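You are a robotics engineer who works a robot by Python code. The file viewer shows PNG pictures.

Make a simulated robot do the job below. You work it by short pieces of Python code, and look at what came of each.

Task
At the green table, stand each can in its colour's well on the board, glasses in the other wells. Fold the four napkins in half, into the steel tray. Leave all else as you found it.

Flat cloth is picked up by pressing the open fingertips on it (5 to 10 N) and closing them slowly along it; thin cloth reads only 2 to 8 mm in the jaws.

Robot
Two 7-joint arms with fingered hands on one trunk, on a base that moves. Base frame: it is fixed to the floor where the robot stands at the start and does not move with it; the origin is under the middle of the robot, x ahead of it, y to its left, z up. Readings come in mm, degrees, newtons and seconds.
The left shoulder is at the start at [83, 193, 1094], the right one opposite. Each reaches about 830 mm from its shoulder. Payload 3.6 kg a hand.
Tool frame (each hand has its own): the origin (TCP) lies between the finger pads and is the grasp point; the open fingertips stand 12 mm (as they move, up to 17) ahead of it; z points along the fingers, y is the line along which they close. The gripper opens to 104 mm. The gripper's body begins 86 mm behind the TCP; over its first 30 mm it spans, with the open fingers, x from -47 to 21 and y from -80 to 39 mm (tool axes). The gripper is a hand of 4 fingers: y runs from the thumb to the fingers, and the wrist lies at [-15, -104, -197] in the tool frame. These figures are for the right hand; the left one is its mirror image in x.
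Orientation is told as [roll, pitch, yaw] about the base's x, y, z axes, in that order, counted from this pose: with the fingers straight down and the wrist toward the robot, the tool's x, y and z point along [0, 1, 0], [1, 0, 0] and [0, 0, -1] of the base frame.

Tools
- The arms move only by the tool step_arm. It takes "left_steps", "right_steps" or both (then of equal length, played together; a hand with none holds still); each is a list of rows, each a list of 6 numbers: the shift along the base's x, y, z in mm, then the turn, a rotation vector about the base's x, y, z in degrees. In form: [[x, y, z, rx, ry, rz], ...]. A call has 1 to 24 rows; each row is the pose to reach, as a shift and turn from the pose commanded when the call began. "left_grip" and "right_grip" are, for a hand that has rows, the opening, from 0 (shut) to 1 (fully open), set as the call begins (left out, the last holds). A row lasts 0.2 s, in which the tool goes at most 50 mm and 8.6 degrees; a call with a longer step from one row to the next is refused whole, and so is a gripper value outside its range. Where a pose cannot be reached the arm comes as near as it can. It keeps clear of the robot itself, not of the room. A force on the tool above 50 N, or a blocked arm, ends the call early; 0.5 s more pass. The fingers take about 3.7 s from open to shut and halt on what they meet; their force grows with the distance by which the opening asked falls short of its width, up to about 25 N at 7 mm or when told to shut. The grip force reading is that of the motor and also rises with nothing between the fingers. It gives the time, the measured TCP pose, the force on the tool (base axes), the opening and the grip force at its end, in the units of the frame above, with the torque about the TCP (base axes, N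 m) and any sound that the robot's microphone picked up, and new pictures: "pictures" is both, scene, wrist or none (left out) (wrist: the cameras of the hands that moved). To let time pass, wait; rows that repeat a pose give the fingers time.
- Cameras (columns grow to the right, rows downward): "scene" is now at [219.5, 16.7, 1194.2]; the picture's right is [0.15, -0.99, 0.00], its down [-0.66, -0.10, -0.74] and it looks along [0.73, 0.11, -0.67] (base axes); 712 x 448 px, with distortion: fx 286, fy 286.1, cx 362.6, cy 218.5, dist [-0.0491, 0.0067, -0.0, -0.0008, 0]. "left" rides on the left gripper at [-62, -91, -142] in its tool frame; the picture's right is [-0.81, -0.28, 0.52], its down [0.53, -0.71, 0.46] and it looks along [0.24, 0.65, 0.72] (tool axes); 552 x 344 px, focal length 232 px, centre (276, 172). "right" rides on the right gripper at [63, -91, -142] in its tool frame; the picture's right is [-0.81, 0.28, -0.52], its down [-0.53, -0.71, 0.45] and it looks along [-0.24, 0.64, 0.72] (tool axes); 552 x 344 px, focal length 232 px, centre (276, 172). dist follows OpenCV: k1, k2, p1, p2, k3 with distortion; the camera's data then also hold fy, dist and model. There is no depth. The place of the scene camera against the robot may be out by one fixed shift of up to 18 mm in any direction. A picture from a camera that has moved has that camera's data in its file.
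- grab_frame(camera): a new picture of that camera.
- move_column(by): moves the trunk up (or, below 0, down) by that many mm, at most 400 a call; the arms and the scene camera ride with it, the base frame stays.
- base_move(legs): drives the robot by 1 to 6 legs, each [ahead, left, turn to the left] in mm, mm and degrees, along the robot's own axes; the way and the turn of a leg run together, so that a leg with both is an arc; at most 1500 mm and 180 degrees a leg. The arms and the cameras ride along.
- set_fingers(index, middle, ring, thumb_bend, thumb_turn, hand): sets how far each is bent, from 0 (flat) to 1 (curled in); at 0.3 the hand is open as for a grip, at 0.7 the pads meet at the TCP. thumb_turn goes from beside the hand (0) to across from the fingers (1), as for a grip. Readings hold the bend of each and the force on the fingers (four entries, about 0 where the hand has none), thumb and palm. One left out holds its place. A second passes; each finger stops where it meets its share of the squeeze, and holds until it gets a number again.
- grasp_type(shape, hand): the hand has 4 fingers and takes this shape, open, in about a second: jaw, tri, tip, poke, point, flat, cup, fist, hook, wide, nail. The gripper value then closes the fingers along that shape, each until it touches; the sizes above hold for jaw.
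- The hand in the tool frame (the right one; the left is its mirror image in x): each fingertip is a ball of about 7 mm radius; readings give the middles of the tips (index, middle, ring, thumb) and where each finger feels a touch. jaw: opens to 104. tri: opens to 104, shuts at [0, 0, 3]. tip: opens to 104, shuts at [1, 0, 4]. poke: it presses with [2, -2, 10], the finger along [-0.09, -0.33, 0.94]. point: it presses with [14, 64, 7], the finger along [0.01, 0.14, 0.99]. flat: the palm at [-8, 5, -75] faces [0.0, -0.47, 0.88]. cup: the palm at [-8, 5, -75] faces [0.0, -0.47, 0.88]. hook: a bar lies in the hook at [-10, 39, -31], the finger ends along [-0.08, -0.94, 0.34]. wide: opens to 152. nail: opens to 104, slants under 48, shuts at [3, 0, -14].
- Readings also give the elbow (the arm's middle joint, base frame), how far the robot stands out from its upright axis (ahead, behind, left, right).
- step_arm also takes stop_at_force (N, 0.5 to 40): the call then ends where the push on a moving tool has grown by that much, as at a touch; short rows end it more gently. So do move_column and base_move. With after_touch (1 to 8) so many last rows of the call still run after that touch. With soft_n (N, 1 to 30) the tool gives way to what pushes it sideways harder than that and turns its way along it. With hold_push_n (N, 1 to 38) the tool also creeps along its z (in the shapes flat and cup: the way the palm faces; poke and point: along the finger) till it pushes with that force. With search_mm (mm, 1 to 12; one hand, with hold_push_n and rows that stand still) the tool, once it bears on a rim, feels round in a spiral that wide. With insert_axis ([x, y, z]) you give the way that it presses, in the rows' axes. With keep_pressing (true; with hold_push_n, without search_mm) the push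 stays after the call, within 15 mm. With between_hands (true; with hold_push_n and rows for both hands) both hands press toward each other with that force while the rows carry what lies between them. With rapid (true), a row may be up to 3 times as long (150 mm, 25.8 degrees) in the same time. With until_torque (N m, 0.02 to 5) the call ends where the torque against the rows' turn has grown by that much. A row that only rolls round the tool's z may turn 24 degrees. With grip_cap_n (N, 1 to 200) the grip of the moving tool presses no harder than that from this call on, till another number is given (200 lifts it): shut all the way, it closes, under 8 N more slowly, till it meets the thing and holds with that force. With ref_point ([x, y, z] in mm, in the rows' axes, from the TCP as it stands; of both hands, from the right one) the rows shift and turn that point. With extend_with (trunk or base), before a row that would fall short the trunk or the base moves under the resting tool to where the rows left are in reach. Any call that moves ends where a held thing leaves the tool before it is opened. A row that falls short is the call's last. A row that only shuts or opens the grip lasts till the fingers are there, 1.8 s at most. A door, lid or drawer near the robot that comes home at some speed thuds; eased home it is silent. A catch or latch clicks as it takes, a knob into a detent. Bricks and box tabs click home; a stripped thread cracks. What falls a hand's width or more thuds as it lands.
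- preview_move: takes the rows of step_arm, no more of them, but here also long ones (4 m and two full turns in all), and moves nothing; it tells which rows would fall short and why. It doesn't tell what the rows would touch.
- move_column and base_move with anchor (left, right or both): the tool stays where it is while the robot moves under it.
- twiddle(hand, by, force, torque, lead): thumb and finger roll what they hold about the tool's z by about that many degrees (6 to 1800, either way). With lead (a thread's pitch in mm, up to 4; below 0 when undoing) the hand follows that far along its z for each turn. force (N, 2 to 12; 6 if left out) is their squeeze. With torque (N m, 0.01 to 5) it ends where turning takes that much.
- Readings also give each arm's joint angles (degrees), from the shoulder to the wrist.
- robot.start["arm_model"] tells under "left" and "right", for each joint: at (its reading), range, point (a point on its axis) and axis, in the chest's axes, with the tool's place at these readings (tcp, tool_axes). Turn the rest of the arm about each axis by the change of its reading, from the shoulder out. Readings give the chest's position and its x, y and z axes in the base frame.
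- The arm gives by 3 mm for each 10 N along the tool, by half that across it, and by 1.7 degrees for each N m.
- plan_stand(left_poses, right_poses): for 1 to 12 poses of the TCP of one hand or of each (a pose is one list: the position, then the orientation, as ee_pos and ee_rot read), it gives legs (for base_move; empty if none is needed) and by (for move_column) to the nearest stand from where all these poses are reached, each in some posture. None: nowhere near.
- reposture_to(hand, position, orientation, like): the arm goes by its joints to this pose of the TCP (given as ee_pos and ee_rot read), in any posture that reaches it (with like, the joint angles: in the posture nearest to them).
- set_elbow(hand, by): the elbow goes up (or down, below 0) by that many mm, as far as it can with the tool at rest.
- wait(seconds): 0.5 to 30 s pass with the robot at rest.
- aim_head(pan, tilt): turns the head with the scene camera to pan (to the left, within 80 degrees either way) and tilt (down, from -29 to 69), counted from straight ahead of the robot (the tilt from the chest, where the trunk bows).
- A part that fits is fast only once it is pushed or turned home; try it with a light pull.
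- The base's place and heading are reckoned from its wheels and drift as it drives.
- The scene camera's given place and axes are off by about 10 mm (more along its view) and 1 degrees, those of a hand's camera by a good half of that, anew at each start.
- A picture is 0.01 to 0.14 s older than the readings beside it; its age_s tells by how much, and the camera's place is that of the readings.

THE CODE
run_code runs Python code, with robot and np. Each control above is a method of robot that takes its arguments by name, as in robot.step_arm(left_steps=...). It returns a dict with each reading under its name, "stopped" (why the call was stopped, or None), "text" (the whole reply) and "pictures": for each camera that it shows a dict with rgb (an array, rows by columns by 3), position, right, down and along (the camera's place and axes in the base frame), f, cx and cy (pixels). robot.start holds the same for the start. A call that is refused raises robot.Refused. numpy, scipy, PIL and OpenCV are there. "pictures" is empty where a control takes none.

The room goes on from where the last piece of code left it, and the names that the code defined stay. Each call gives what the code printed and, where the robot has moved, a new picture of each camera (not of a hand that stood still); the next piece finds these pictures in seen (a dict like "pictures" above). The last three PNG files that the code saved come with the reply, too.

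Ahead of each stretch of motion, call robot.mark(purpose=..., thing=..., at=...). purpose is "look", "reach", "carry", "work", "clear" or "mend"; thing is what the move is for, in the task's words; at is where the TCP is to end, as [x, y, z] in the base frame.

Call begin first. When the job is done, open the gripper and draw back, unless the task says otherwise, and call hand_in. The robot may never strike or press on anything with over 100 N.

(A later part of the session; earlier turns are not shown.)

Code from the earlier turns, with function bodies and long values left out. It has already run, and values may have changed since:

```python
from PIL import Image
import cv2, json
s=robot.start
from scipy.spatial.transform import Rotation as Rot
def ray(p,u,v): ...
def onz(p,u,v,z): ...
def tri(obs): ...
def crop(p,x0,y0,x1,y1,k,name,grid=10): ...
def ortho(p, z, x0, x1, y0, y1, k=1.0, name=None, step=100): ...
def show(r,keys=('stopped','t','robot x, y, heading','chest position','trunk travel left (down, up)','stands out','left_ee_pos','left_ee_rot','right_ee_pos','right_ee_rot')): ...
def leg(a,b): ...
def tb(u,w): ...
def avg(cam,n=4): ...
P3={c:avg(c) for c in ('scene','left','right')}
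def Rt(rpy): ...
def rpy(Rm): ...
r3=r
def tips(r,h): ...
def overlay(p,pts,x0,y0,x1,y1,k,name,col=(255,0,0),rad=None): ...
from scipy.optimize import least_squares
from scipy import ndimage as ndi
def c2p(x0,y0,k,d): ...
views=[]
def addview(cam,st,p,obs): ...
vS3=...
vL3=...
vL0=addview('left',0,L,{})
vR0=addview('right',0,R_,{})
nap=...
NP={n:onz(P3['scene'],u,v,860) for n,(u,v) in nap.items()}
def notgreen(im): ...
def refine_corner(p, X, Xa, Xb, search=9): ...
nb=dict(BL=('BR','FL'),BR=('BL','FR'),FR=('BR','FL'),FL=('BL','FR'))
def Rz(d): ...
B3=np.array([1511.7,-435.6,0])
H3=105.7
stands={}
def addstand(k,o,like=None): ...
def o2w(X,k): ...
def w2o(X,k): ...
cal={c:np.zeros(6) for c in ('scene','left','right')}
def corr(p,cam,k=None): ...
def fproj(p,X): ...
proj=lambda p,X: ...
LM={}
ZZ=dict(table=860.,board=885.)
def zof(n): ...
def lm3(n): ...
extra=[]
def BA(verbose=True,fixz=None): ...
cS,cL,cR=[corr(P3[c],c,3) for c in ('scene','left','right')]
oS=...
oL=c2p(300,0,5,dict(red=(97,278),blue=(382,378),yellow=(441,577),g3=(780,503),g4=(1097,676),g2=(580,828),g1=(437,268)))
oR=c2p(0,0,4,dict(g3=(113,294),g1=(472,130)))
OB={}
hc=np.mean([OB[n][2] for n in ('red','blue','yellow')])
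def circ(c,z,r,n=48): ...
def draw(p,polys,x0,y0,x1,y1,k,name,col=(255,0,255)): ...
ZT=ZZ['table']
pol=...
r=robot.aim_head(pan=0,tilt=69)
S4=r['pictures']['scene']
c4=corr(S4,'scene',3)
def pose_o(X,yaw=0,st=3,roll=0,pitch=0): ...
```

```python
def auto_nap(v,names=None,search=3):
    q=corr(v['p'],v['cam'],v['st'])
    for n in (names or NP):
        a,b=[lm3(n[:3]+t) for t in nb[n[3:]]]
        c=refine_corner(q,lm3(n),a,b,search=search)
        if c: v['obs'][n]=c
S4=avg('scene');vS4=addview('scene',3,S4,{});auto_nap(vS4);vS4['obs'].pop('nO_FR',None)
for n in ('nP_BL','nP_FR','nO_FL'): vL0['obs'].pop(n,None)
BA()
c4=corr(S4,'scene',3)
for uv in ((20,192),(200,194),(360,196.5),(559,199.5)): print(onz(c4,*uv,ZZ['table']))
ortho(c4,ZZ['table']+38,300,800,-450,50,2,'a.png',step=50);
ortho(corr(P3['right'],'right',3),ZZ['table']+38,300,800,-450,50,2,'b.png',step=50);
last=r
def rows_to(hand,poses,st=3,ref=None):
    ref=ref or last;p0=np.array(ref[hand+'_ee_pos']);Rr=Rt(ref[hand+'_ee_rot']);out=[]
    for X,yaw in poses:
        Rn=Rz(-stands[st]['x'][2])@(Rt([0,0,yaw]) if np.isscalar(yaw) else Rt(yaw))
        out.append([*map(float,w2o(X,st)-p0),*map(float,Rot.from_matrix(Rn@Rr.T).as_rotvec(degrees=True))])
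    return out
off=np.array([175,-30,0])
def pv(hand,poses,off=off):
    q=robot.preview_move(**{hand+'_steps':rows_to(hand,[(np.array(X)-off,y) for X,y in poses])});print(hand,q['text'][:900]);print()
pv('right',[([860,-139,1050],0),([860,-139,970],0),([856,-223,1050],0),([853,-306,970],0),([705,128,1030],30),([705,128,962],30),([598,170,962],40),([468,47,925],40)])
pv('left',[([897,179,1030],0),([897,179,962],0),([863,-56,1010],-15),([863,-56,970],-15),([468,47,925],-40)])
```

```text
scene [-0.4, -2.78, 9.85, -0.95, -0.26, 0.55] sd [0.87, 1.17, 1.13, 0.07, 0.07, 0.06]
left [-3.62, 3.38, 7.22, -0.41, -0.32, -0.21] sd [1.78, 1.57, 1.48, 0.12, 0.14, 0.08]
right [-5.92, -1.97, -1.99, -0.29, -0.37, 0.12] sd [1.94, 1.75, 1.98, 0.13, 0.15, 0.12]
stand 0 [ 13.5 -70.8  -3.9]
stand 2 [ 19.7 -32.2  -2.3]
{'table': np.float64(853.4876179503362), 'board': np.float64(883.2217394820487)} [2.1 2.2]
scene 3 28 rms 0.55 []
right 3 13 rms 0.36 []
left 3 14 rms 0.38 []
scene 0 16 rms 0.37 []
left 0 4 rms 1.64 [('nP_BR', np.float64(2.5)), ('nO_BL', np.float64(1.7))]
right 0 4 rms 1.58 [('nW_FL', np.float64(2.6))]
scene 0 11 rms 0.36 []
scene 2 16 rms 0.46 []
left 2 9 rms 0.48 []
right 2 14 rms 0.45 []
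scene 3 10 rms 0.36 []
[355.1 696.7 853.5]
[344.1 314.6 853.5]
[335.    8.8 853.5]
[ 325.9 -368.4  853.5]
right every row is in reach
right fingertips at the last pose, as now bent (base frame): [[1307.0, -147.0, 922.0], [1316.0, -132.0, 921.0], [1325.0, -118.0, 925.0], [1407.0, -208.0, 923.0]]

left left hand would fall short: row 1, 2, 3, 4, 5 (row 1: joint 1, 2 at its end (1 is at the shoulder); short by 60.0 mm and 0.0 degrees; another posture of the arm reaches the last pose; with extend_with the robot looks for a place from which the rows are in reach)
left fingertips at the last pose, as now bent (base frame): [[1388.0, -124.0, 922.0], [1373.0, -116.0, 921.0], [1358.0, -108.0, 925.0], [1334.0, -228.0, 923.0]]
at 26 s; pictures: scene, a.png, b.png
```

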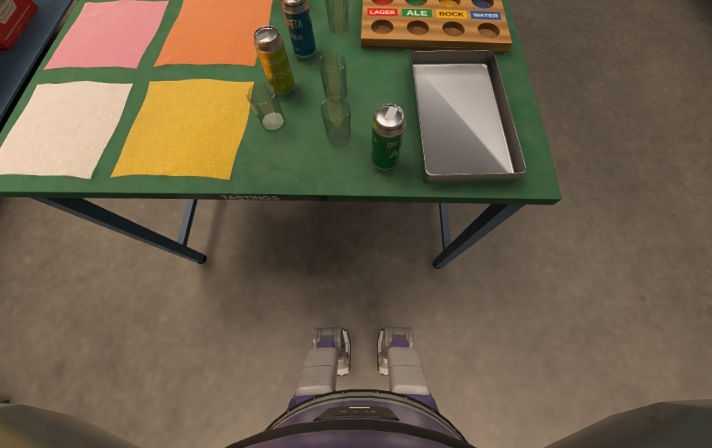

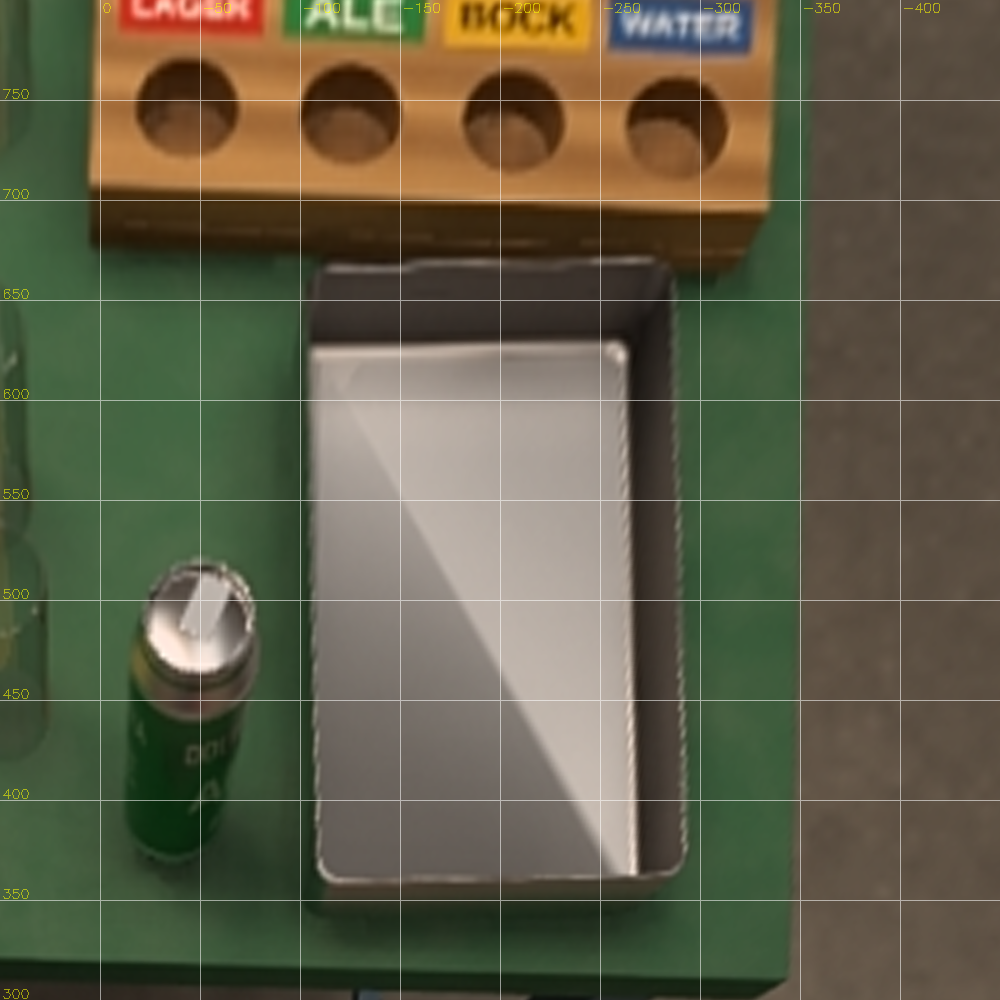

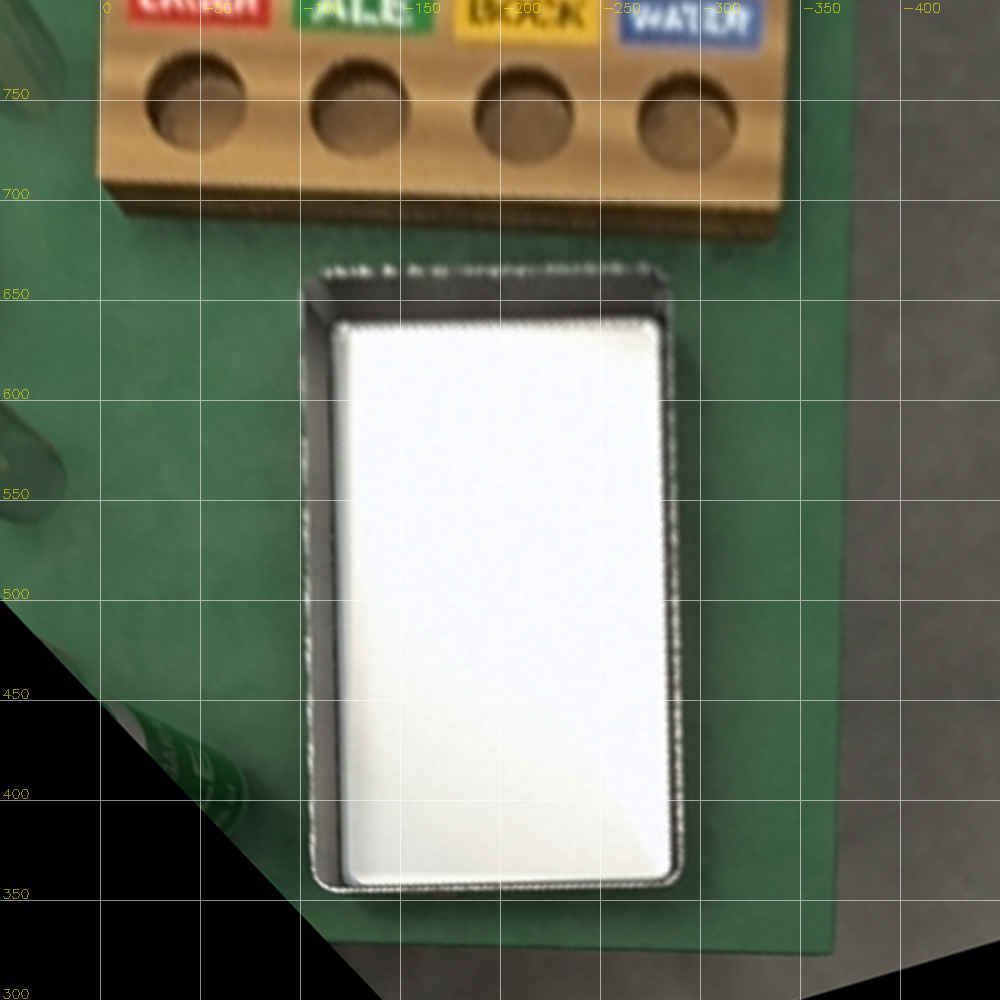

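```python
cal['shift']=np.zeros(6)
def heading_of(k): return stands[k].get('h')
stands[3]['h']=105.7;stands[0]['h']=0.1;stands[2]['h']=51.9
def corr(p,cam,k=None):
    A=np.stack([p['right'],p['down'],p['along']],1);c=cal[cam]
    U,_,Vt=np.linalg.svd(A);A=U@Vt
    pos=p['position']+A@c[:3];A=A@Rot.from_rotvec(c[3:],degrees=True).as_matrix()
    if cam=='scene': pos=pos+Rz(stands[k]['h'])@cal['shift'][:3]
    pos=o2w(pos,k);A=Rz(stands[k]['x'][2])@A
    q=dict(p);q.update(position=pos,right=A[:,0],down=A[:,1],along=A[:,2]);return q
extra[:]=[lambda: cal['shift']/[9,9,9,.01,.01,.01]]
vL0['obs']={};vR0['obs']={}
BA(False)
for v in (vL0,vR0): auto_nap(v,search=4)
BA()
AM=s['arm_model']
def fk(hand,q):
    m=AM[hand];Rm=np.eye(3);t=np.zeros(3);pts=[];axs=[]
    for i in range(7):
        a=np.array(m['axis'][i]);a=a/np.linalg.norm(a);p=np.array(m['point'][i])
        pts.append(Rm@p+t);axs.append(Rm@a)
        Ri=Rot.from_rotvec(a*np.radians(q[i]-m['at'][i])).as_matrix()
        t=Rm@(p-Ri@p)+t;Rm=Rm@Ri
    return Rm@np.array(m['tcp'])+t,Rm@np.array(m['tool_axes']).T,np.array(pts),np.array(axs)
def chest(col):  # col relative to start
    f=col/180;return np.array([66-56.6*f,0,1104.6+183.3*f]),Rot.from_euler('y',33-18.8*f,degrees=True).as_matrix()
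def ik(hand,X,Rw,col,q0,w=0.05):
    cp,cR=chest(col);Xc=cR.T@(np.array(X)-cp);Rc=cR.T@Rw;rg=np.array(AM[hand]['range'])
    def f(q):
        p,Rm,_,_=fk(hand,q);return np.concatenate([p-Xc,5*Rot.from_matrix(Rm@Rc.T).as_rotvec(degrees=True),w*(q-q0)])
    so=least_squares(f,np.clip(q0,rg[:,0]+1.1,rg[:,1]-1.1),bounds=(rg[:,0]+1,rg[:,1]-1))
    return so.x,np.linalg.norm(so.fun[:6]),cR@fk(hand,so.x)[2][3]+cp
for h in ('left','right'):
    q=np.array(last[h+'_joint angles']);cp,cR=chest(180);print(h,q,cR@fk(h,q)[0]+cp,o2w(last[h+'_ee_pos'],3))
qL=np.array(last['left_joint angles']);qR=np.array(last['right_joint angles'])
for col in (180,90,0):
    print('col',col)
    for X,y in (([897,179,962],0),([897,179,1020],0),([863,-56,1010],-15),([863,-56,970],-15),([705,128,962],0),([468,47,925],-30)):
        for nm,q0 in (('cur',qL),('mir',qR*[1,1,-1,1,-1,1,-1]),):
            q,e,el=ik('left',np.array(X)-off,Rt([0,0,y]),col,q0);print(nm,X,q,'err %.1f'%e,el)
```

```text
scene [-0.49, -2.93, 10.76, -1.03, -0.28, 0.53] sd [0.9, 1.23, 1.19, 0.07, 0.07, 0.06]
left [-0.23, -0.75, 4.15, -0.32, -0.42, -0.2] sd [2.7, 2.66, 3.3, 0.12, 0.14, 0.08]
right [-1.49, -0.0, -2.91, -0.22, -0.17, 0.15] sd [2.73, 2.65, 3.34, 0.12, 0.15, 0.12]
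shift [1.07, -6.06, 4.61, 0.0, 0.0, -0.0] sd [2.94, 2.71, 3.33, 0.01, 0.01, 0.01]
stand 0 [ 21.1 -74.5  -3.9]
stand 2 [ 24.5 -32.3  -2.2]
{'table': np.float64(855.9790381290153), 'board': np.float64(885.8651281357901)} [4.9 5.5]
scene 3 28 rms 0.60 []
right 3 13 rms 0.39 []
left 3 14 rms 0.42 []
scene 0 16 rms 0.45 []
left 0 6 rms 2.01 [('nP_BR', np.float64(2.0)), ('nP_FR', np.float64(3.2)), ('nO_FL', np.float64(2.7))]
right 0 5 rms 2.09 [('nW_BL', np.float64(3.8)), ('nW_FL', np.float64(2.2))]
scene 0 11 rms 0.36 []
scene 2 16 rms 0.44 []
left 2 9 rms 0.53 []
right 2 14 rms 0.43 []
scene 3 10 rms 0.37 []
left [ 29.7  95.    9.5 123.9  87.3 -77.2  35.6] [ 387.1  347.4 1220.7] [ 387.   348.8 1219.6]
right [  69.7   78.5  -19.9  118.1 -100.2   93.9 -148.7] [ 407.2 -355.3 1237.5] [ 407.1 -354.  1236.8]
col 180
cur [897, 179, 962] [ 85.1   9.2 -40.3  19.8  37.7 -48.9   5. ] err 1.2 [ 329.9  223.8 1202.1]
mir [897, 179, 962] [ 86.2  -3.4  45.9  18.4 143.6  48.5 166.9] err 0.8 [ 332.4  195.2 1205.5]
cur [897, 179, 1020] [ 86.3  13.4 -41.2  32.1  37.3 -59.2   9.7] err 0.5 [ 328.5  246.1 1209.1]
mir [897, 179, 1020] [ 86.2  -6.9  40.   31.8 149.3  60.4 164.3] err 0.2 [ 332.4  174.  1207.7]
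cur [863, -56, 1010] [ 86.   -6.5 -47.4  31.   33.2 -58.6  15.7] err 0.5 [ 327.1  135.8 1205.8]
mir [863, -56, 1010] [ 81.8 -22.   20.3  31.3 158.9  60.3 171. ] err 11.8 [ 310.1   85.1 1196.4]
cur [863, -56, 970] [ 84.7  -9.3 -46.7  22.7  32.6 -51.4  13.2] err 0.9 [ 322.5  121.2 1200.4]
mir [863, -56, 970] [ 84.3 -22.   35.5  20.2 145.5  50.  171. ] err 9.5 [ 314.8   91.4 1204.8]
cur [705, 128, 962] [ 51.5  33.7 -40.3 103.9  25.6 -81.7  41.5] err 0.1 [ 210.   350.1 1081.7]
mir [705, 128, 962] [ 39.9 -21.4  15.6 103.9 163.   86.7 160.6] err 0.1 [ 181.2   86.1 1030.8]
cur [468, 47, 925] [ 20.2  41.7 -43.8 142.9  15.9 -80.   32.5] err 0.1 [  75.6  385.1 1040.3]
mir [468, 47, 925] [-65.  146.   32.9 143.    6.5 -60.3 112. ] err 4.9 [ 296.1  353.9 1309.1]
col 90
cur [897, 179, 962] [-65.  146.   80.7  62.7  73.  -49.4  37.6] err 19.1 [ 330.8  343.2 1190.2]
mir [897, 179, 962] [ 88.9 -10.1  30.3  53.  157.3  75.1 162.4] err 0.1 [ 347.9  152.6 1081.6]
cur [897, 179, 1020] [-63.4 146.   89.3  62.2  72.1 -57.9  33.6] err 17.6 [ 330.6  342.9 1202.1]
mir [897, 179, 1020] [ 94.9 -10.2  30.6  53.  155.3  80.6 162.7] err 0.1 [ 357.4  152.2 1112.5]
cur [863, -56, 1010] [-65.  146.   87.9  90.6  61.3 -51.1  52. ] err 106.9 [ 330.9  342.9 1193.9]
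mir [863, -56, 1010] [ 96.6 -22.   15.6  40.  163.   76.9 171. ] err 28.1 [ 343.6   83.  1129.7]
cur [863, -56, 970] [-65.  146.   82.5  90.6  59.4 -46.7  55.3] err 109.2 [ 330.8  343.1 1191.1]
mir [863, -56, 970] [ 91.9 -22.   14.5  40.8 163.   73.  171. ] err 26.3 [ 337.7   82.5 1106.4]
cur [705, 128, 962] [-33.9 140.4  42.4 115.2  59.  -47.9  89.3] err 0.1 [ 280.9  376.3 1306. ]
mir [705, 128, 962] [ 55.5 -17.4   8.9 115.2 163.  106.5 164.2] err 0.0 [238.5 103.7 949.6]
cur [468, 47, 925] [ 53.9  37.1 -45.2 143.   38.7 -98.6  39.6] err 62.1 [205.5 364.2 972.9]
mir [468, 47, 925] [-38.2 146.   41.2 143.   38.6 -47.6  98.3] err 62.1 [ 303.9  351.1 1296. ]
col 0
cur [897, 179, 962] [-45.2 146.   80.6  64.6  79.7 -60.1  35.1] err 1.1 [ 352.7  343.2 1145.2]
mir [897, 179, 962] [102.7 -11.   26.3  64.1 157.5  90.6 162.1] err 0.1 [ 381.4  145.9 1011.1]
cur [897, 179, 1020] [-43.3 146.   88.4  63.3  78.6 -67.6  31.9] err 7.4 [ 350.1  342.9 1158.1]
mir [897, 179, 1020] [111.  -10.7  27.9  59.6 154.4  93.9 162.3] err 0.1 [ 390.4  148.1 1054.5]
cur [863, -56, 1010] [-46.2 146.   89.9  92.7  70.3 -58.6  50.5] err 97.4 [ 352.9  342.9 1145.1]
mir [863, -56, 1010] [116.3 -22.   17.2  40.7 163.   88.8 171. ] err 41.7 [ 376.5   83.7 1087.4]
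cur [863, -56, 970] [-50.7 146.   89.9  93.3  66.  -57.2  51.9] err 94.5 [ 356.   342.9 1124. ]
mir [863, -56, 970] [111.  -22.   15.6  42.8 163.   86.3 171. ] err 44.9 [ 374.4   83.  1060.4]
cur [705, 128, 962] [ -7.1 138.9  41.2 120.4  76.8 -50.6  79.8] err 0.1 [ 259.3  383.  1269.1]
mir [705, 128, 962] [ 74.4 -22.   10.  119.8 154.2 114.  158.2] err 31.7 [296.8  80.4 894.3]
cur [468, 47, 925] [ -2.6 146.   49.5 143.   86.3 -42.6  73.9] err 84.7 [ 256.   348.7 1303. ]
mir [468, 47, 925] [ 34.1 -22.  -28.1 143.  156.9 114.  157.6] err 134.0 [113.9  63.  810.2]
at 26 s; pictures: none, as the robot has not moved
```

```python
from scipy.spatial.transform import Slerp
from scipy.interpolate import CubicSpline, PchipInterpolator
ST=3
def cur(hand,r=None,st=None):
    r=r or last;st=ST if st is None else st
    return o2w(r[hand+'_ee_pos'],st),Rz(stands[st]['x'][2])@Rt(r[hand+'_ee_rot'])
def asR(y): 
    y=np.array(y,float)
    return Rt([0,0,float(y)]) if y.ndim==0 else (Rt(y) if y.ndim==1 else y)
def dense(hand,wps,blend=35):
    p0,Rr=cur(hand);Ps=[p0]+[np.array(w[0],float) for w in wps];Rs=[Rr]
    for w in wps: Rs.append(Rs[-1] if w[1] is None else asR(w[1]))
    d=[max(np.linalg.norm(Ps[i+1]-Ps[i]),5.6*np.degrees(Rot.from_matrix(Rs[i+1]@Rs[i].T).magnitude()),1e-3) for i in range(len(wps))]
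    sk=np.r_[0,np.cumsum(d)];n=max(int(sk[-1]),2);ss=np.linspace(0,sk[-1],n)
    Pd=np.stack([np.interp(ss,sk,np.array(Ps)[:,j]) for j in range(3)],1)
    V=(Slerp(sk,Rot.from_matrix(Rs))(ss)*Rot.from_matrix(Rr).inv()).as_rotvec(degrees=True)
    A=np.hstack([Pd,V]);b=min(int(blend),n-1)
    if b>1 and len(wps)>1:
        E=np.vstack([2*A[0]-A[b:0:-1],A,2*A[-1]-A[-2:-b-2:-1]]);kern=np.bartlett(2*b+1);kern/=kern.sum()
        A=np.stack([np.convolve(E[:,j],kern,'valid') for j in range(6)],1)
    return A,sk[-1],p0
def profile(n,ramp=2):
    v=np.minimum(np.minimum((np.arange(n)+1)/(ramp+.5),(n-np.arange(n))/(ramp+.5)),1);return np.cumsum(v)/v.sum(),1/v.sum()
def plan(paths,speed=44,blend=35,n=None,ramp=2):
    D={h:dense(h,w,blend) for h,w in paths.items()};Lm=max(d[1] for d in D.values())
    if n is None:
        n=1
        while profile(n,ramp)[1]*Lm>speed: n+=1
    f,_=profile(n,ramp);out={};Rb=Rz(stands[ST]['x'][2])
    for h,(A,Ln,p0) in D.items():
        B=np.stack([np.interp(f,np.linspace(0,1,len(A)),A[:,j]) for j in range(6)],1)
        out[h+'_steps']=np.hstack([(B[:,:3]-p0)@Rb,B[:,3:]@Rb]).tolist()
    return out
def status(r,hands=('left','right')):
    if r.get('stopped'): print('STOPPED:',r['stopped'])
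    for h in hands:
        p,Rm=cur(h,r);F=Rz(stands[ST]['x'][2])@np.array(r[h+'_ft_force'])
        print(h,'t',r['t'],p,rpy(Rm),'F',F,'w',r[h+'_gripper_width'],'gf',r[h+'_grip_force'],'ff',r[h+'_finger forces'],'q',np.round(r[h+'_joint angles']).astype(int).tolist(),'el',o2w(r[h+'_elbow'],ST))
    for ln in r['text'].split('\n'):
        if any(w in ln for w in ('sound','short','touch','felt','heard')): print('  |',ln[:300])
def go(paths,speed=44,blend=35,n=None,ramp=2,check=True,hold=0,**kw):
    global last
    st=plan(paths,speed,blend,n,ramp)
    if hold: st={k:v+[v[-1]]*hold for k,v in st.items()}
    N=len(next(iter(st.values())))
    if N>24: raise Exception('too many rows %d'%N)
    if check:
        t=robot.preview_move(**st)['text']
        if 'fall short' in t: print(t[:700]);raise Exception('short')
    last=robot.step_arm(**st,**kw);status(last,list(paths));return last
def mark(purpose,thing,X): robot.mark(purpose=purpose,thing=thing,at=[float(a) for a in w2o(X,ST)])
cS,cL,cR=[corr(P3[c],c,3) for c in ('scene','left','right')]
for n in oS:
    o=[(c,*d[n]) for c,d in ((cS,oS),(cL,oL),(cR,oR)) if n in d]
    if len(o)>1: X,e=tri(o);OB[n]=X;print(n,X,e)
hc=np.mean([OB[n][2] for n in ('red','blue','yellow')]);OB['green']=onz(cS,*oS['green'],hc);print(OB['green'])
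G=OB['green']
mark('reach','green can',[G[0],G[1],962])
last=robot.aim_head(pan=0,tilt=54)
last=robot.grasp_type(shape='tri',hand='right');print(last['right_fingertips'])
go({'right':[([G[0]-3,G[1]-40,1110],22),([G[0],G[1],1040],25)]},right_grip=0.8);print(last['right_fingertips'])
```

```text
red [895.5 182.6 991.2] [0.9, 0.9]
blue [705.7 129.4 989.6] [2.2, 2.2]
yellow [597.9 169.7 989.1] [1.9, 1.9]
g1 [796.6  55.6 944.3] [2.2, 1.7, 0.7]
g3 [579.1  55.7 943.2] [3.4, 2.4, 1.2]
g4 [468.7  45.6 940.4] [2.1, 2.1]
g2 [506.8 182.3 940. ] [1.3, 1.3]
[411.1 -44.4 990. ]
[[8.4, 58.1, 3.4], [-8.8, 59.2, 4.0], [-25.7, -6.1, -51.7], [0.3, -60.1, 1.9]]
right t 30.6 [ 411.1  -44.6 1040. ] [ 0.   0.1 24.9] F [-0.  -0.1  0.4] w 84.5 gf 0.0 ff [0.0, 0.1, 0.1, 0.0, 0.0, 0.0] q [65, 37, -56, 129, -140, 90, -133] el [ 243.9 -357.6 1128. ]
[[8.4, 48.5, 3.8], [-7.1, 48.8, 4.4], [-24.2, -7.4, -56.1], [-0.1, -49.0, 2.6]]
at 31 s; pictures: scene, right
```

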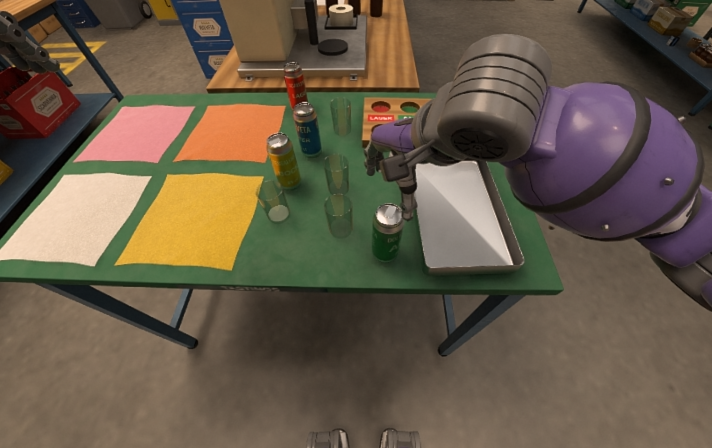

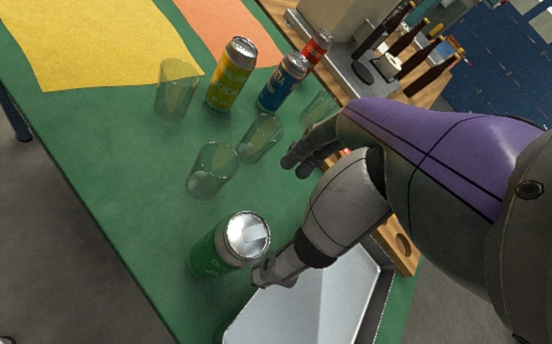

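```python
R5=avg('right');S5=avg('scene')
vR5=addview('right',3,R5,{});auto_nap(vR5,['nY_FR','nY_BR']);vS5=addview('scene',3,S5,{});auto_nap(vS5);vS5['obs'].pop('nO_FR',None)
print(vR5['obs'])
vL0['obs']={};vR0['obs']={}
BA()
def samp(im,uv): 
    return np.stack([ndi.map_coordinates(im[...,c].astype(float),[uv[...,1],uv[...,0]],order=3,mode='nearest') for c in range(3)],-1)
def sil(p,c,z,r,side):
    d=np.array(c[:2])-p['position'][:2];D=np.linalg.norm(d);d/=D;n=np.array([-d[1],d[0]])*side;r=np.asarray(r,float)*np.ones(len(z))
    sn=r/D;xy=np.array(c[:2])+r[:,None]*(np.sqrt(1-sn**2)[:,None]*n-sn[:,None]*d)
    return np.c_[xy,z]
def edge_pts(p,Pp,w=2.5,minstr=4):
    uv=proj(p,Pp);t=np.gradient(uv,axis=0);t/=np.linalg.norm(t,axis=1,keepdims=True);nn=np.c_[-t[:,1],t[:,0]]
    o=np.arange(-w-.5,w+.51,.125);g=samp(p['rgb'],uv[:,None]+o[None,:,None]*nn[:,None]);g=np.sqrt(np.maximum(g,0))*16
    g=ndi.gaussian_filter1d(g,1.0,axis=0)
    e=np.linalg.norm(g[:,8:]-g[:,:-8],axis=2);oo=o[4:-4];i=e.argmax(1);H,W=p['rgb'].shape[:2]
    ok=(e.max(1)>minstr)&(i>0)&(i<len(oo)-1)&(uv[:,0]>3)&(uv[:,0]<W-4)&(uv[:,1]>3)&(uv[:,1]<H-4)
    return uv+oo[i][:,None]*nn,nn,ok
def fit_curves(model,x0,prior,ws=(4,2.5,1.5)):
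    x=np.array(x0,float)
    for w in ws:
        E=[edge_pts(p,Pp,w) for p,Pp in model(x)]
        def f(y):
            return np.concatenate([(((proj(p,Pp)-e[0])*e[1]).sum(1))[e[2]] for (p,Pp),e in zip(model(y),E)]+[(y-x0)/prior])
        so=least_squares(f,x,loss='cauchy',f_scale=.6);x=so.x
    return x,np.median(np.abs(so.fun))
def canmodel(ps):
    def m(x):
        z=np.linspace(ZZ['table']+15,ZZ['table']+108,24);return [(p,sil(p,x,z,x[2],sd)) for p in ps for sd in (1,-1)]
    return m
c5=corr(R5,'right',3);cS5=corr(S5,'scene',3);cS,cL,cR=[corr(P3[c],c,3) for c in ('scene','left','right')];c4=corr(S4,'scene',3)
x,e=fit_curves(canmodel([c5,cS5,cS,c4]),[*OB['green'][:2],26.5],np.array([10,10,3.]));print(x,e)
def canpol(x,zb=None,r=26.3):
    zb=ZZ['table'] if zb is None else zb
    return [circ(x,zb+134,23),circ(x,zb+120,r),circ(x,zb+7,r)]
draw(c5,canpol(x,r=x[2])+[Pp for p,Pp in canmodel([c5])(x)],170,190,310,310,8,'a.png')
draw(cS5,canpol(x,r=x[2])+[Pp for p,Pp in canmodel([cS5])(x)],350,180,430,280,8,'b.png')
```

```text
{'nY_FR': (np.float64(42.455420566262674), np.float64(91.89484994643774)), 'nY_BR': (np.float64(204.65624832572703), np.float64(73.86649682030459))}
scene [-0.92, -2.09, 10.59, -0.88, -0.33, 0.52] sd [0.91, 1.19, 1.19, 0.07, 0.07, 0.05]
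left [-0.79, 1.89, 0.31, -0.57, -0.21, -0.23] sd [2.47, 2.4, 2.85, 0.13, 0.16, 0.09]
right [0.02, 3.05, -4.6, -0.33, -0.28, -0.08] sd [2.25, 2.07, 3.18, 0.12, 0.17, 0.13]
shift [-6.62, -8.25, 1.51, 0.0, 0.0, -0.0] sd [2.1, 2.17, 3.29, 0.01, 0.01, 0.01]
stand 0 [ 14.8 -80.6  -3.9]
stand 2 [ 23.3 -33.4  -2.3]
{'table': np.float64(852.7198751491394), 'board': np.float64(882.5911590774369)} [4.  5.4]
scene 3 28 rms 0.38 []
right 3 13 rms 0.24 []
left 3 14 rms 0.24 []
scene 0 16 rms 0.35 []
scene 0 11 rms 0.50 []
scene 2 16 rms 0.59 []
left 2 9 rms 0.45 []
right 2 14 rms 0.47 []
scene 3 10 rms 0.24 []
right 3 2 rms 0.30 []
scene 3 14 rms 0.36 []
[407.2 -45.7  25.9] 0.26150677181604276
at 31 s; pictures: a.png, b.png
```

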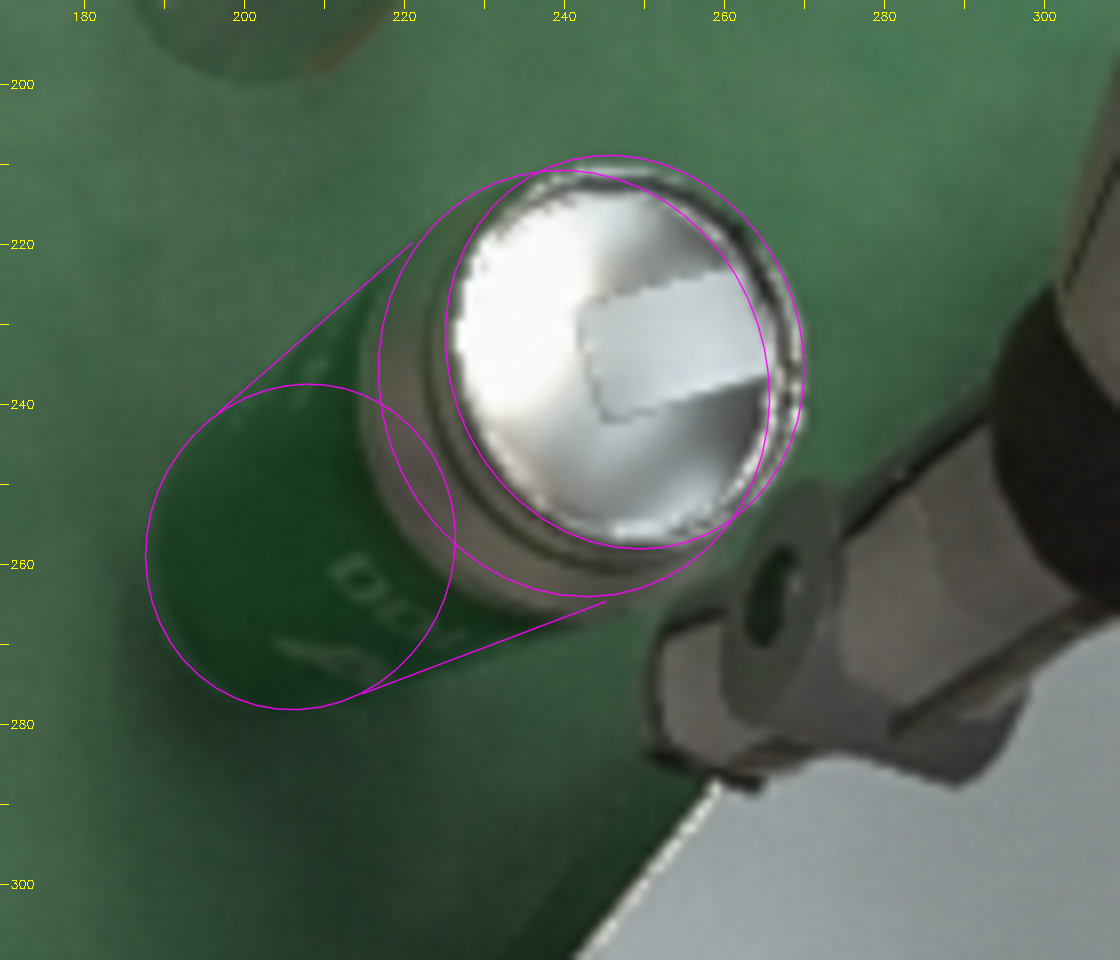

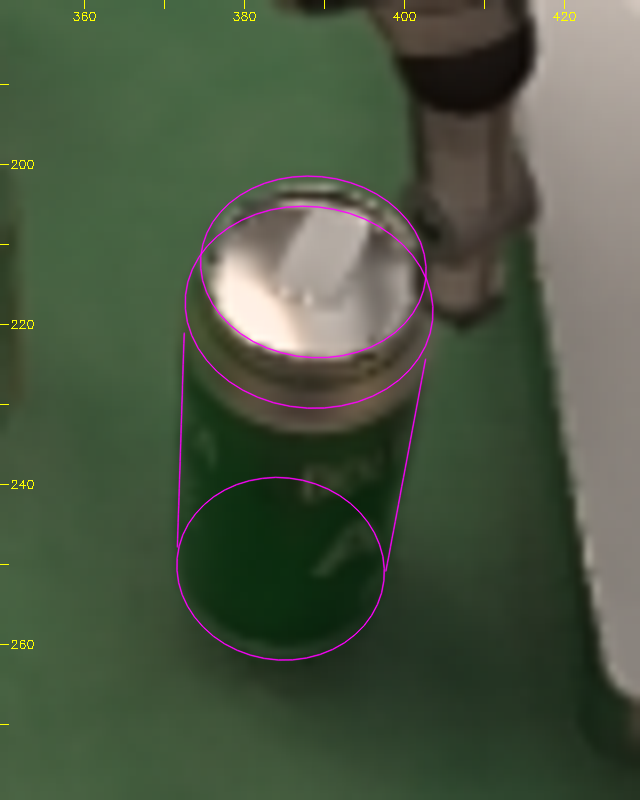

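```python
OB['green']=np.array([x[0],x[1],986]);G=OB['green']
def grip(hand,val,cap=None,rows=1,**kw):
    global last
    a={hand+'_steps':[[0]*6]*rows,hand+'_grip':val}
    if cap: a['grip_cap_n']=cap
    last=robot.step_arm(**a,**kw);status(last,[hand]);print(last[hand+'_fingertips']);return last
go({'right':[([G[0],G[1],1005],25),([G[0],G[1],955],25)]},speed=30)
grip('right',0.0,cap=12);
```

```text
right t 31.9 [407.3 -45.3 954.9] [ 0.   0.1 24.9] F [-0.2 -0.2  0.1] w 84.5 gf 0.0 ff [0.0, 0.0, 0.0, 0.1, 0.1, 0.0] q [55, 38, -62, 125, -151, 79, -134] el [ 209.7 -364.7 1095. ]
right t 35.2 [407.3 -45.4 955.1] [ 0.   0.1 24.8] F [-0.1  0.   0.1] w 0.0 gf 4.6 ff [0.1, 0.1, 0.1, 0.0, 0.0, 0.0] q [55, 38, -62, 125, -151, 79, -134] el [ 209.7 -364.7 1095. ]
[[9.9, 3.2, 4.2], [-8.3, 4.4, 4.8], [-24.2, -7.4, -56.1], [-1.2, -7.1, 3.7]]
at 35 s; pictures: scene, right
```

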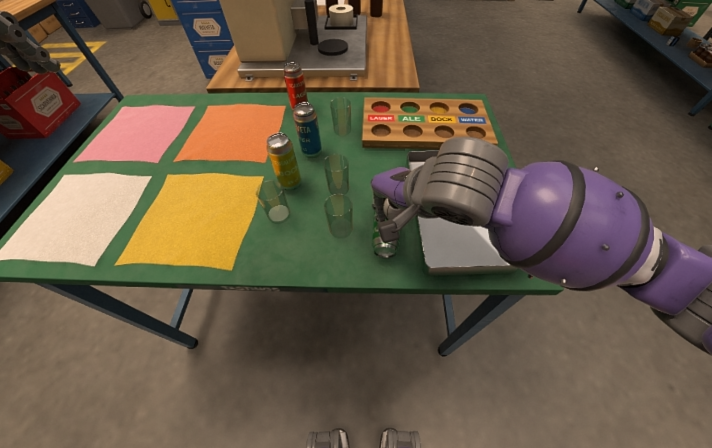

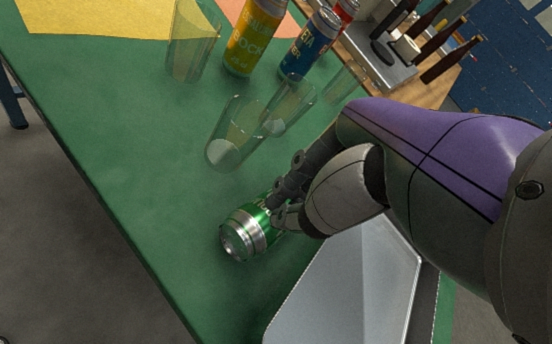

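```python
print(last['text'])
R6=avg('right');S6=avg('scene');L6=avg('left')
crop(R6,190,150,340,290,8,'a.png');crop(S6,340,160,440,290,8,'b.png');Image.fromarray(L6['rgb']).resize((1104,688)).save('c.png')
```

```text
t: 35.2
left_ee_pos: [1071.2, -157.4, 1219.6]
left_ee_rot: [-0.2, 0.1, 105.6]
left_ft_force: [0.1, 0.1, 0.0]
left_mean force: [0.02, -0.02, 0.09]
left_torque: [0.0, 0.02, 0.01]
left_gripper_width: 103.6
left_grip_force: 0.1
left_shape: jaw
left_bend: [0.3, 0.3, 0.3, 0.3, 0.97]
left_finger forces: [0.0, 0.0, 0.0, 0.0, 0.0, 0.0]
left_fingertips: [[-6.4, 58.1, 2.8], [11.2, 58.3, 4.3], [27.5, 60.2, 0.1], [0.5, -59.1, 2.8]]
left_joint angles: [29.5, 95.1, 9.4, 123.9, 87.2, -77.1, 35.6]
left_elbow: [1013.0, -526.0, 1322.0]
right_ee_pos: [1445.2, -31.2, 955.1]
right_ee_rot: [0.0, 0.1, 130.5]
right_ft_force: [0.0, -0.1, 0.1]
right_mean force: [0.09, -0.07, 0.11]
right_torque: [0.02, -0.01, -0.01]
right_gripper_width: 0.0
right_grip_force: 4.6
right_shape: tri
right_bend: [0.69, 0.71, 0.95, 0.7, 1.0]
right_finger forces: [0.1, 0.1, 0.1, 0.0, 0.0, 0.0]
right_fingertips: [[9.9, 3.2, 4.2], [-8.3, 4.4, 4.8], [-24.2, -7.4, -56.1], [-1.2, -7.1, 3.7]]
right_joint angles: [55.1, 38.3, -61.7, 124.7, -151.0, 79.1, -133.6]
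right_elbow: [1806.0, -135.0, 1095.0]
right joints allow a turn about the tool's z of: [50.0, -30.0]
trunk travel left (down, up): [-505.0, 31.0]
robot x, y, heading: [1511.6, -435.7, 105.7]
stands out: [460.0, 260.0, 570.0, 440.0]
chest position: [1507.9, -427.1, 1288.1]
chest axes: [[-0.2622, 0.9334, -0.2451], [-0.9627, -0.2704, 0.0], [-0.0663, 0.236, 0.9695]]
head pan, tilt: [0.0, 53.9]
at 35 s; pictures: a.png, b.png, c.png
```

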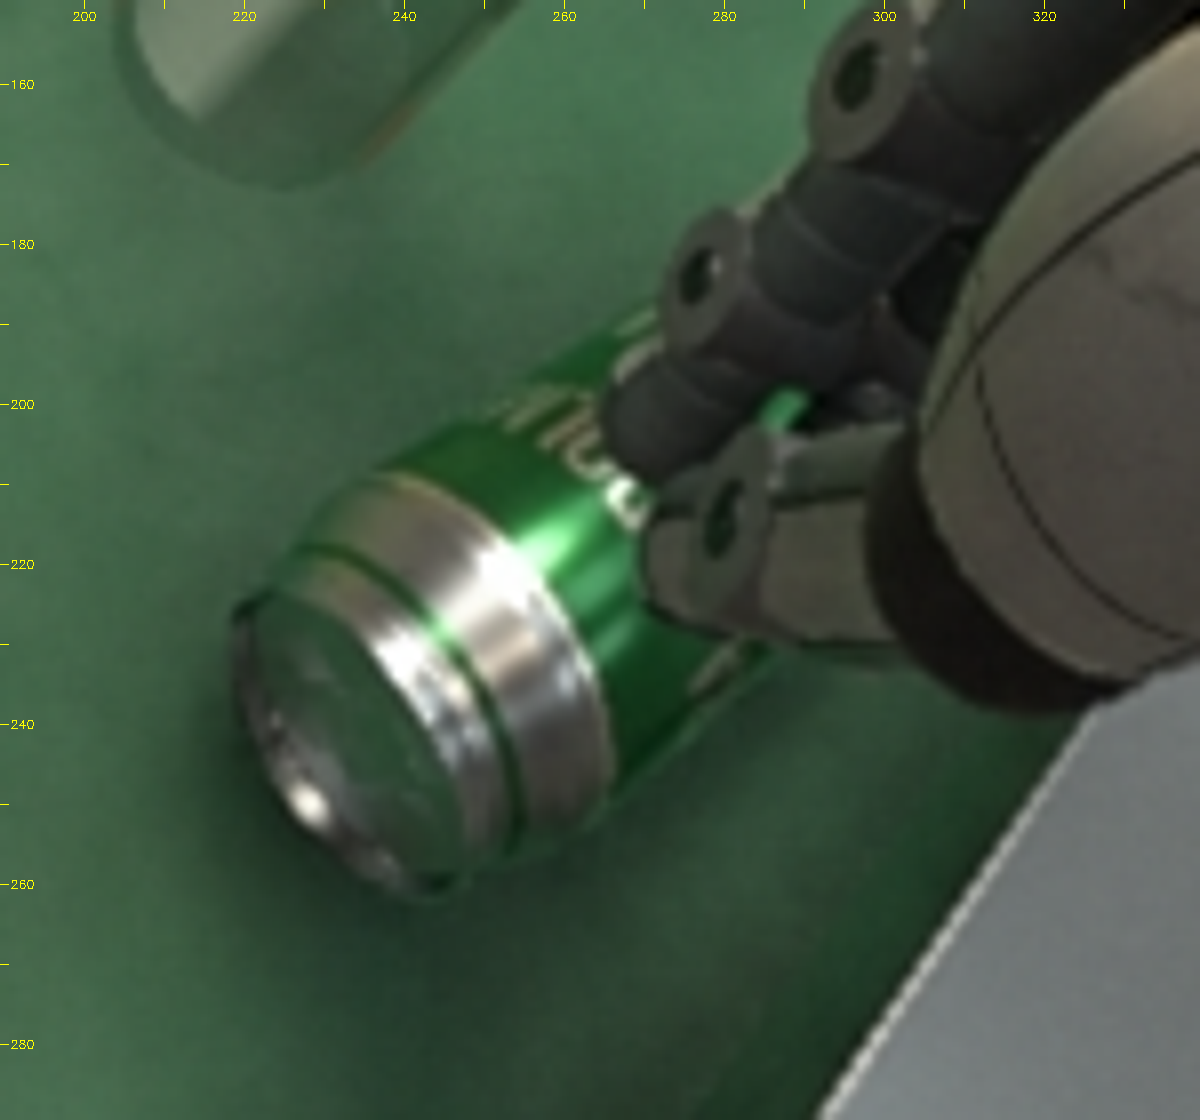

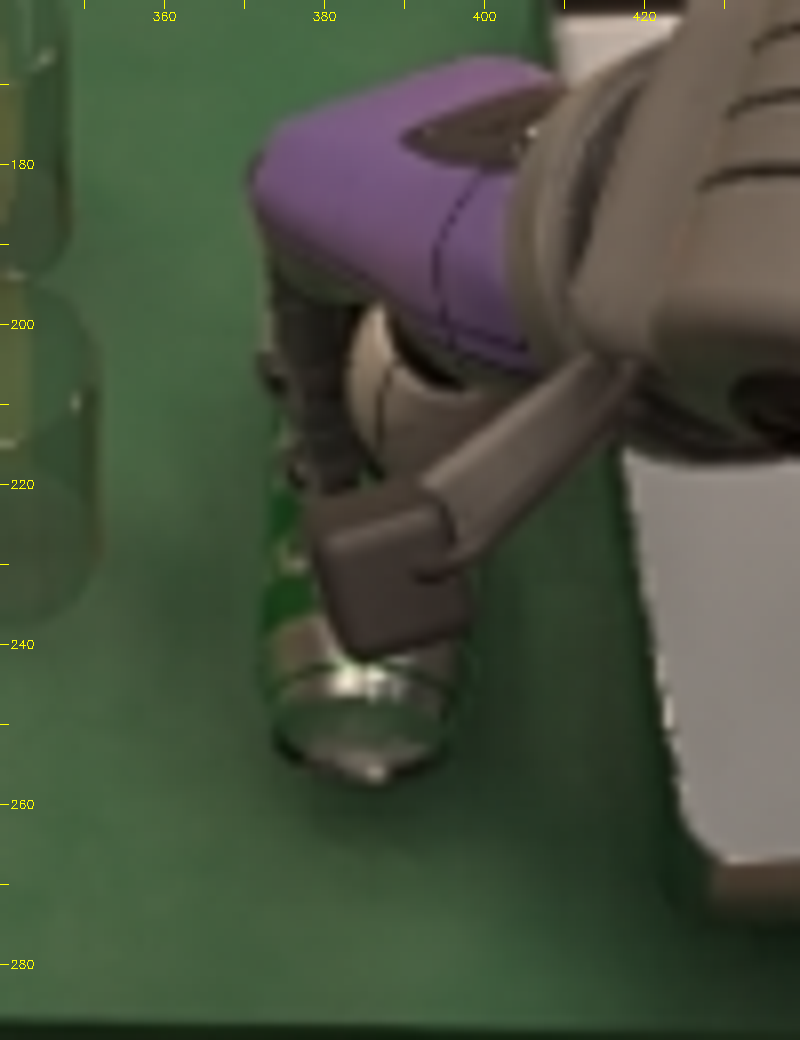

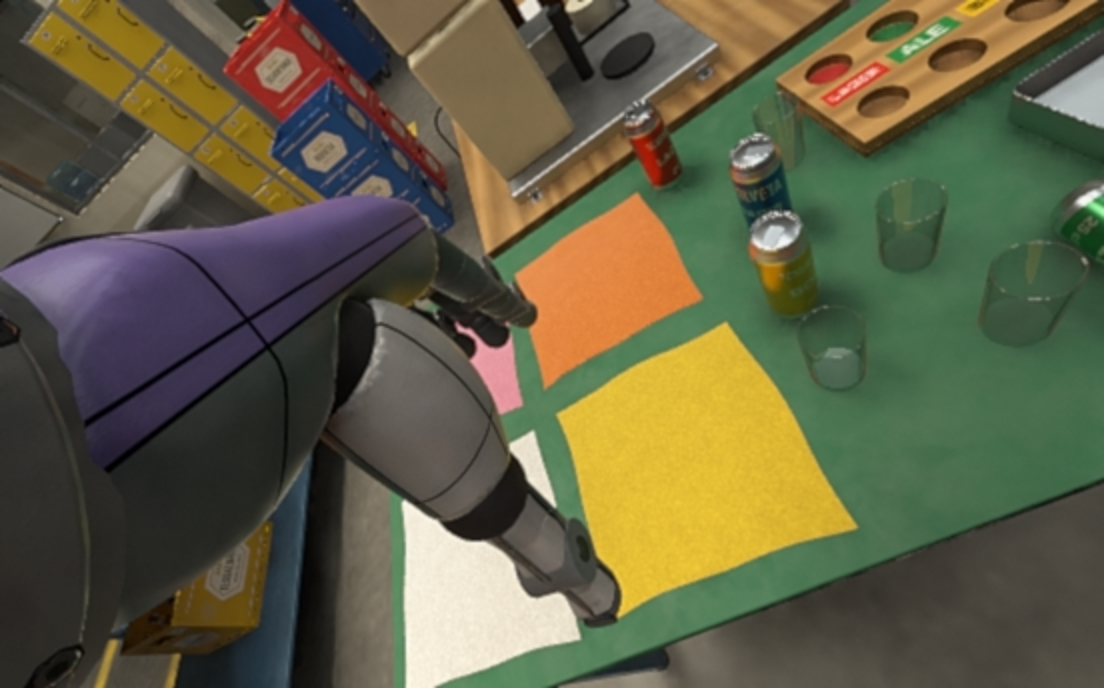

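```python
c6,cS6,cL6=corr(R6,'right',3),corr(S6,'scene',3),corr(L6,'left',3)
def frame(a):
    a=np.array(a,float);a/=np.linalg.norm(a);u=np.cross(a,[0.3,1,0.1]);u/=np.linalg.norm(u);return a,u,np.cross(a,u)
def circ3(c,a,r,n=48):
    a,u,v=frame(a);t=np.linspace(0,2*np.pi,n);return np.array(c)+r*(np.cos(t)[:,None]*u+np.sin(t)[:,None]*v)
def sil3(p,b,a,h,r,side):
    a=np.array(a,float);a/=np.linalg.norm(a);d=np.array(b)-p['position'];d=d-a*(d@a);D=np.linalg.norm(d);d/=D;n=np.cross(a,d)*side
    r=np.asarray(r,float)*np.ones(len(h));sn=r/D
    return np.array(b)+np.array(h)[:,None]*a+r[:,None]*(np.sqrt(1-sn**2)[:,None]*n-sn[:,None]*d)
def can3(p,b,a):
    a=np.array(a,float);a/=np.linalg.norm(a);b=np.array(b,float)
    return [circ3(b+a*133,a,23),circ3(b+a*115,a,26),circ3(b+a*7,a,26),circ3(b,a,21)]+[sil3(p,b,a,np.linspace(7,115,12),26,sd) for sd in (1,-1)]
zc=ZZ['table']+26
print(onz(c6,233.5,243,zc),onz(cS6,384.5,251,zc),tri([(c6,233.5,243),(cS6,384.5,251)]))
top=onz(c6,233.5,243,zc);ang=2;a_=-np.array([np.cos(np.radians(ang)),np.sin(np.radians(ang)),0]);b_=top-133*a_
draw(c6,can3(c6,b_,a_),190,130,340,290,6,'a.png');draw(cS6,can3(cS6,b_,a_),340,160,440,290,6,'b.png');draw(cL6,can3(cL6,b_,a_),480,60,552,180,6,'c.png')
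```

```text
[396.1 -46.6 878.7] [395.  -44.1 878.7] (array([400.1, -46.1, 869.6]), [1.3, 1.3])
at 35 s; pictures: a.png, b.png, c.png
```

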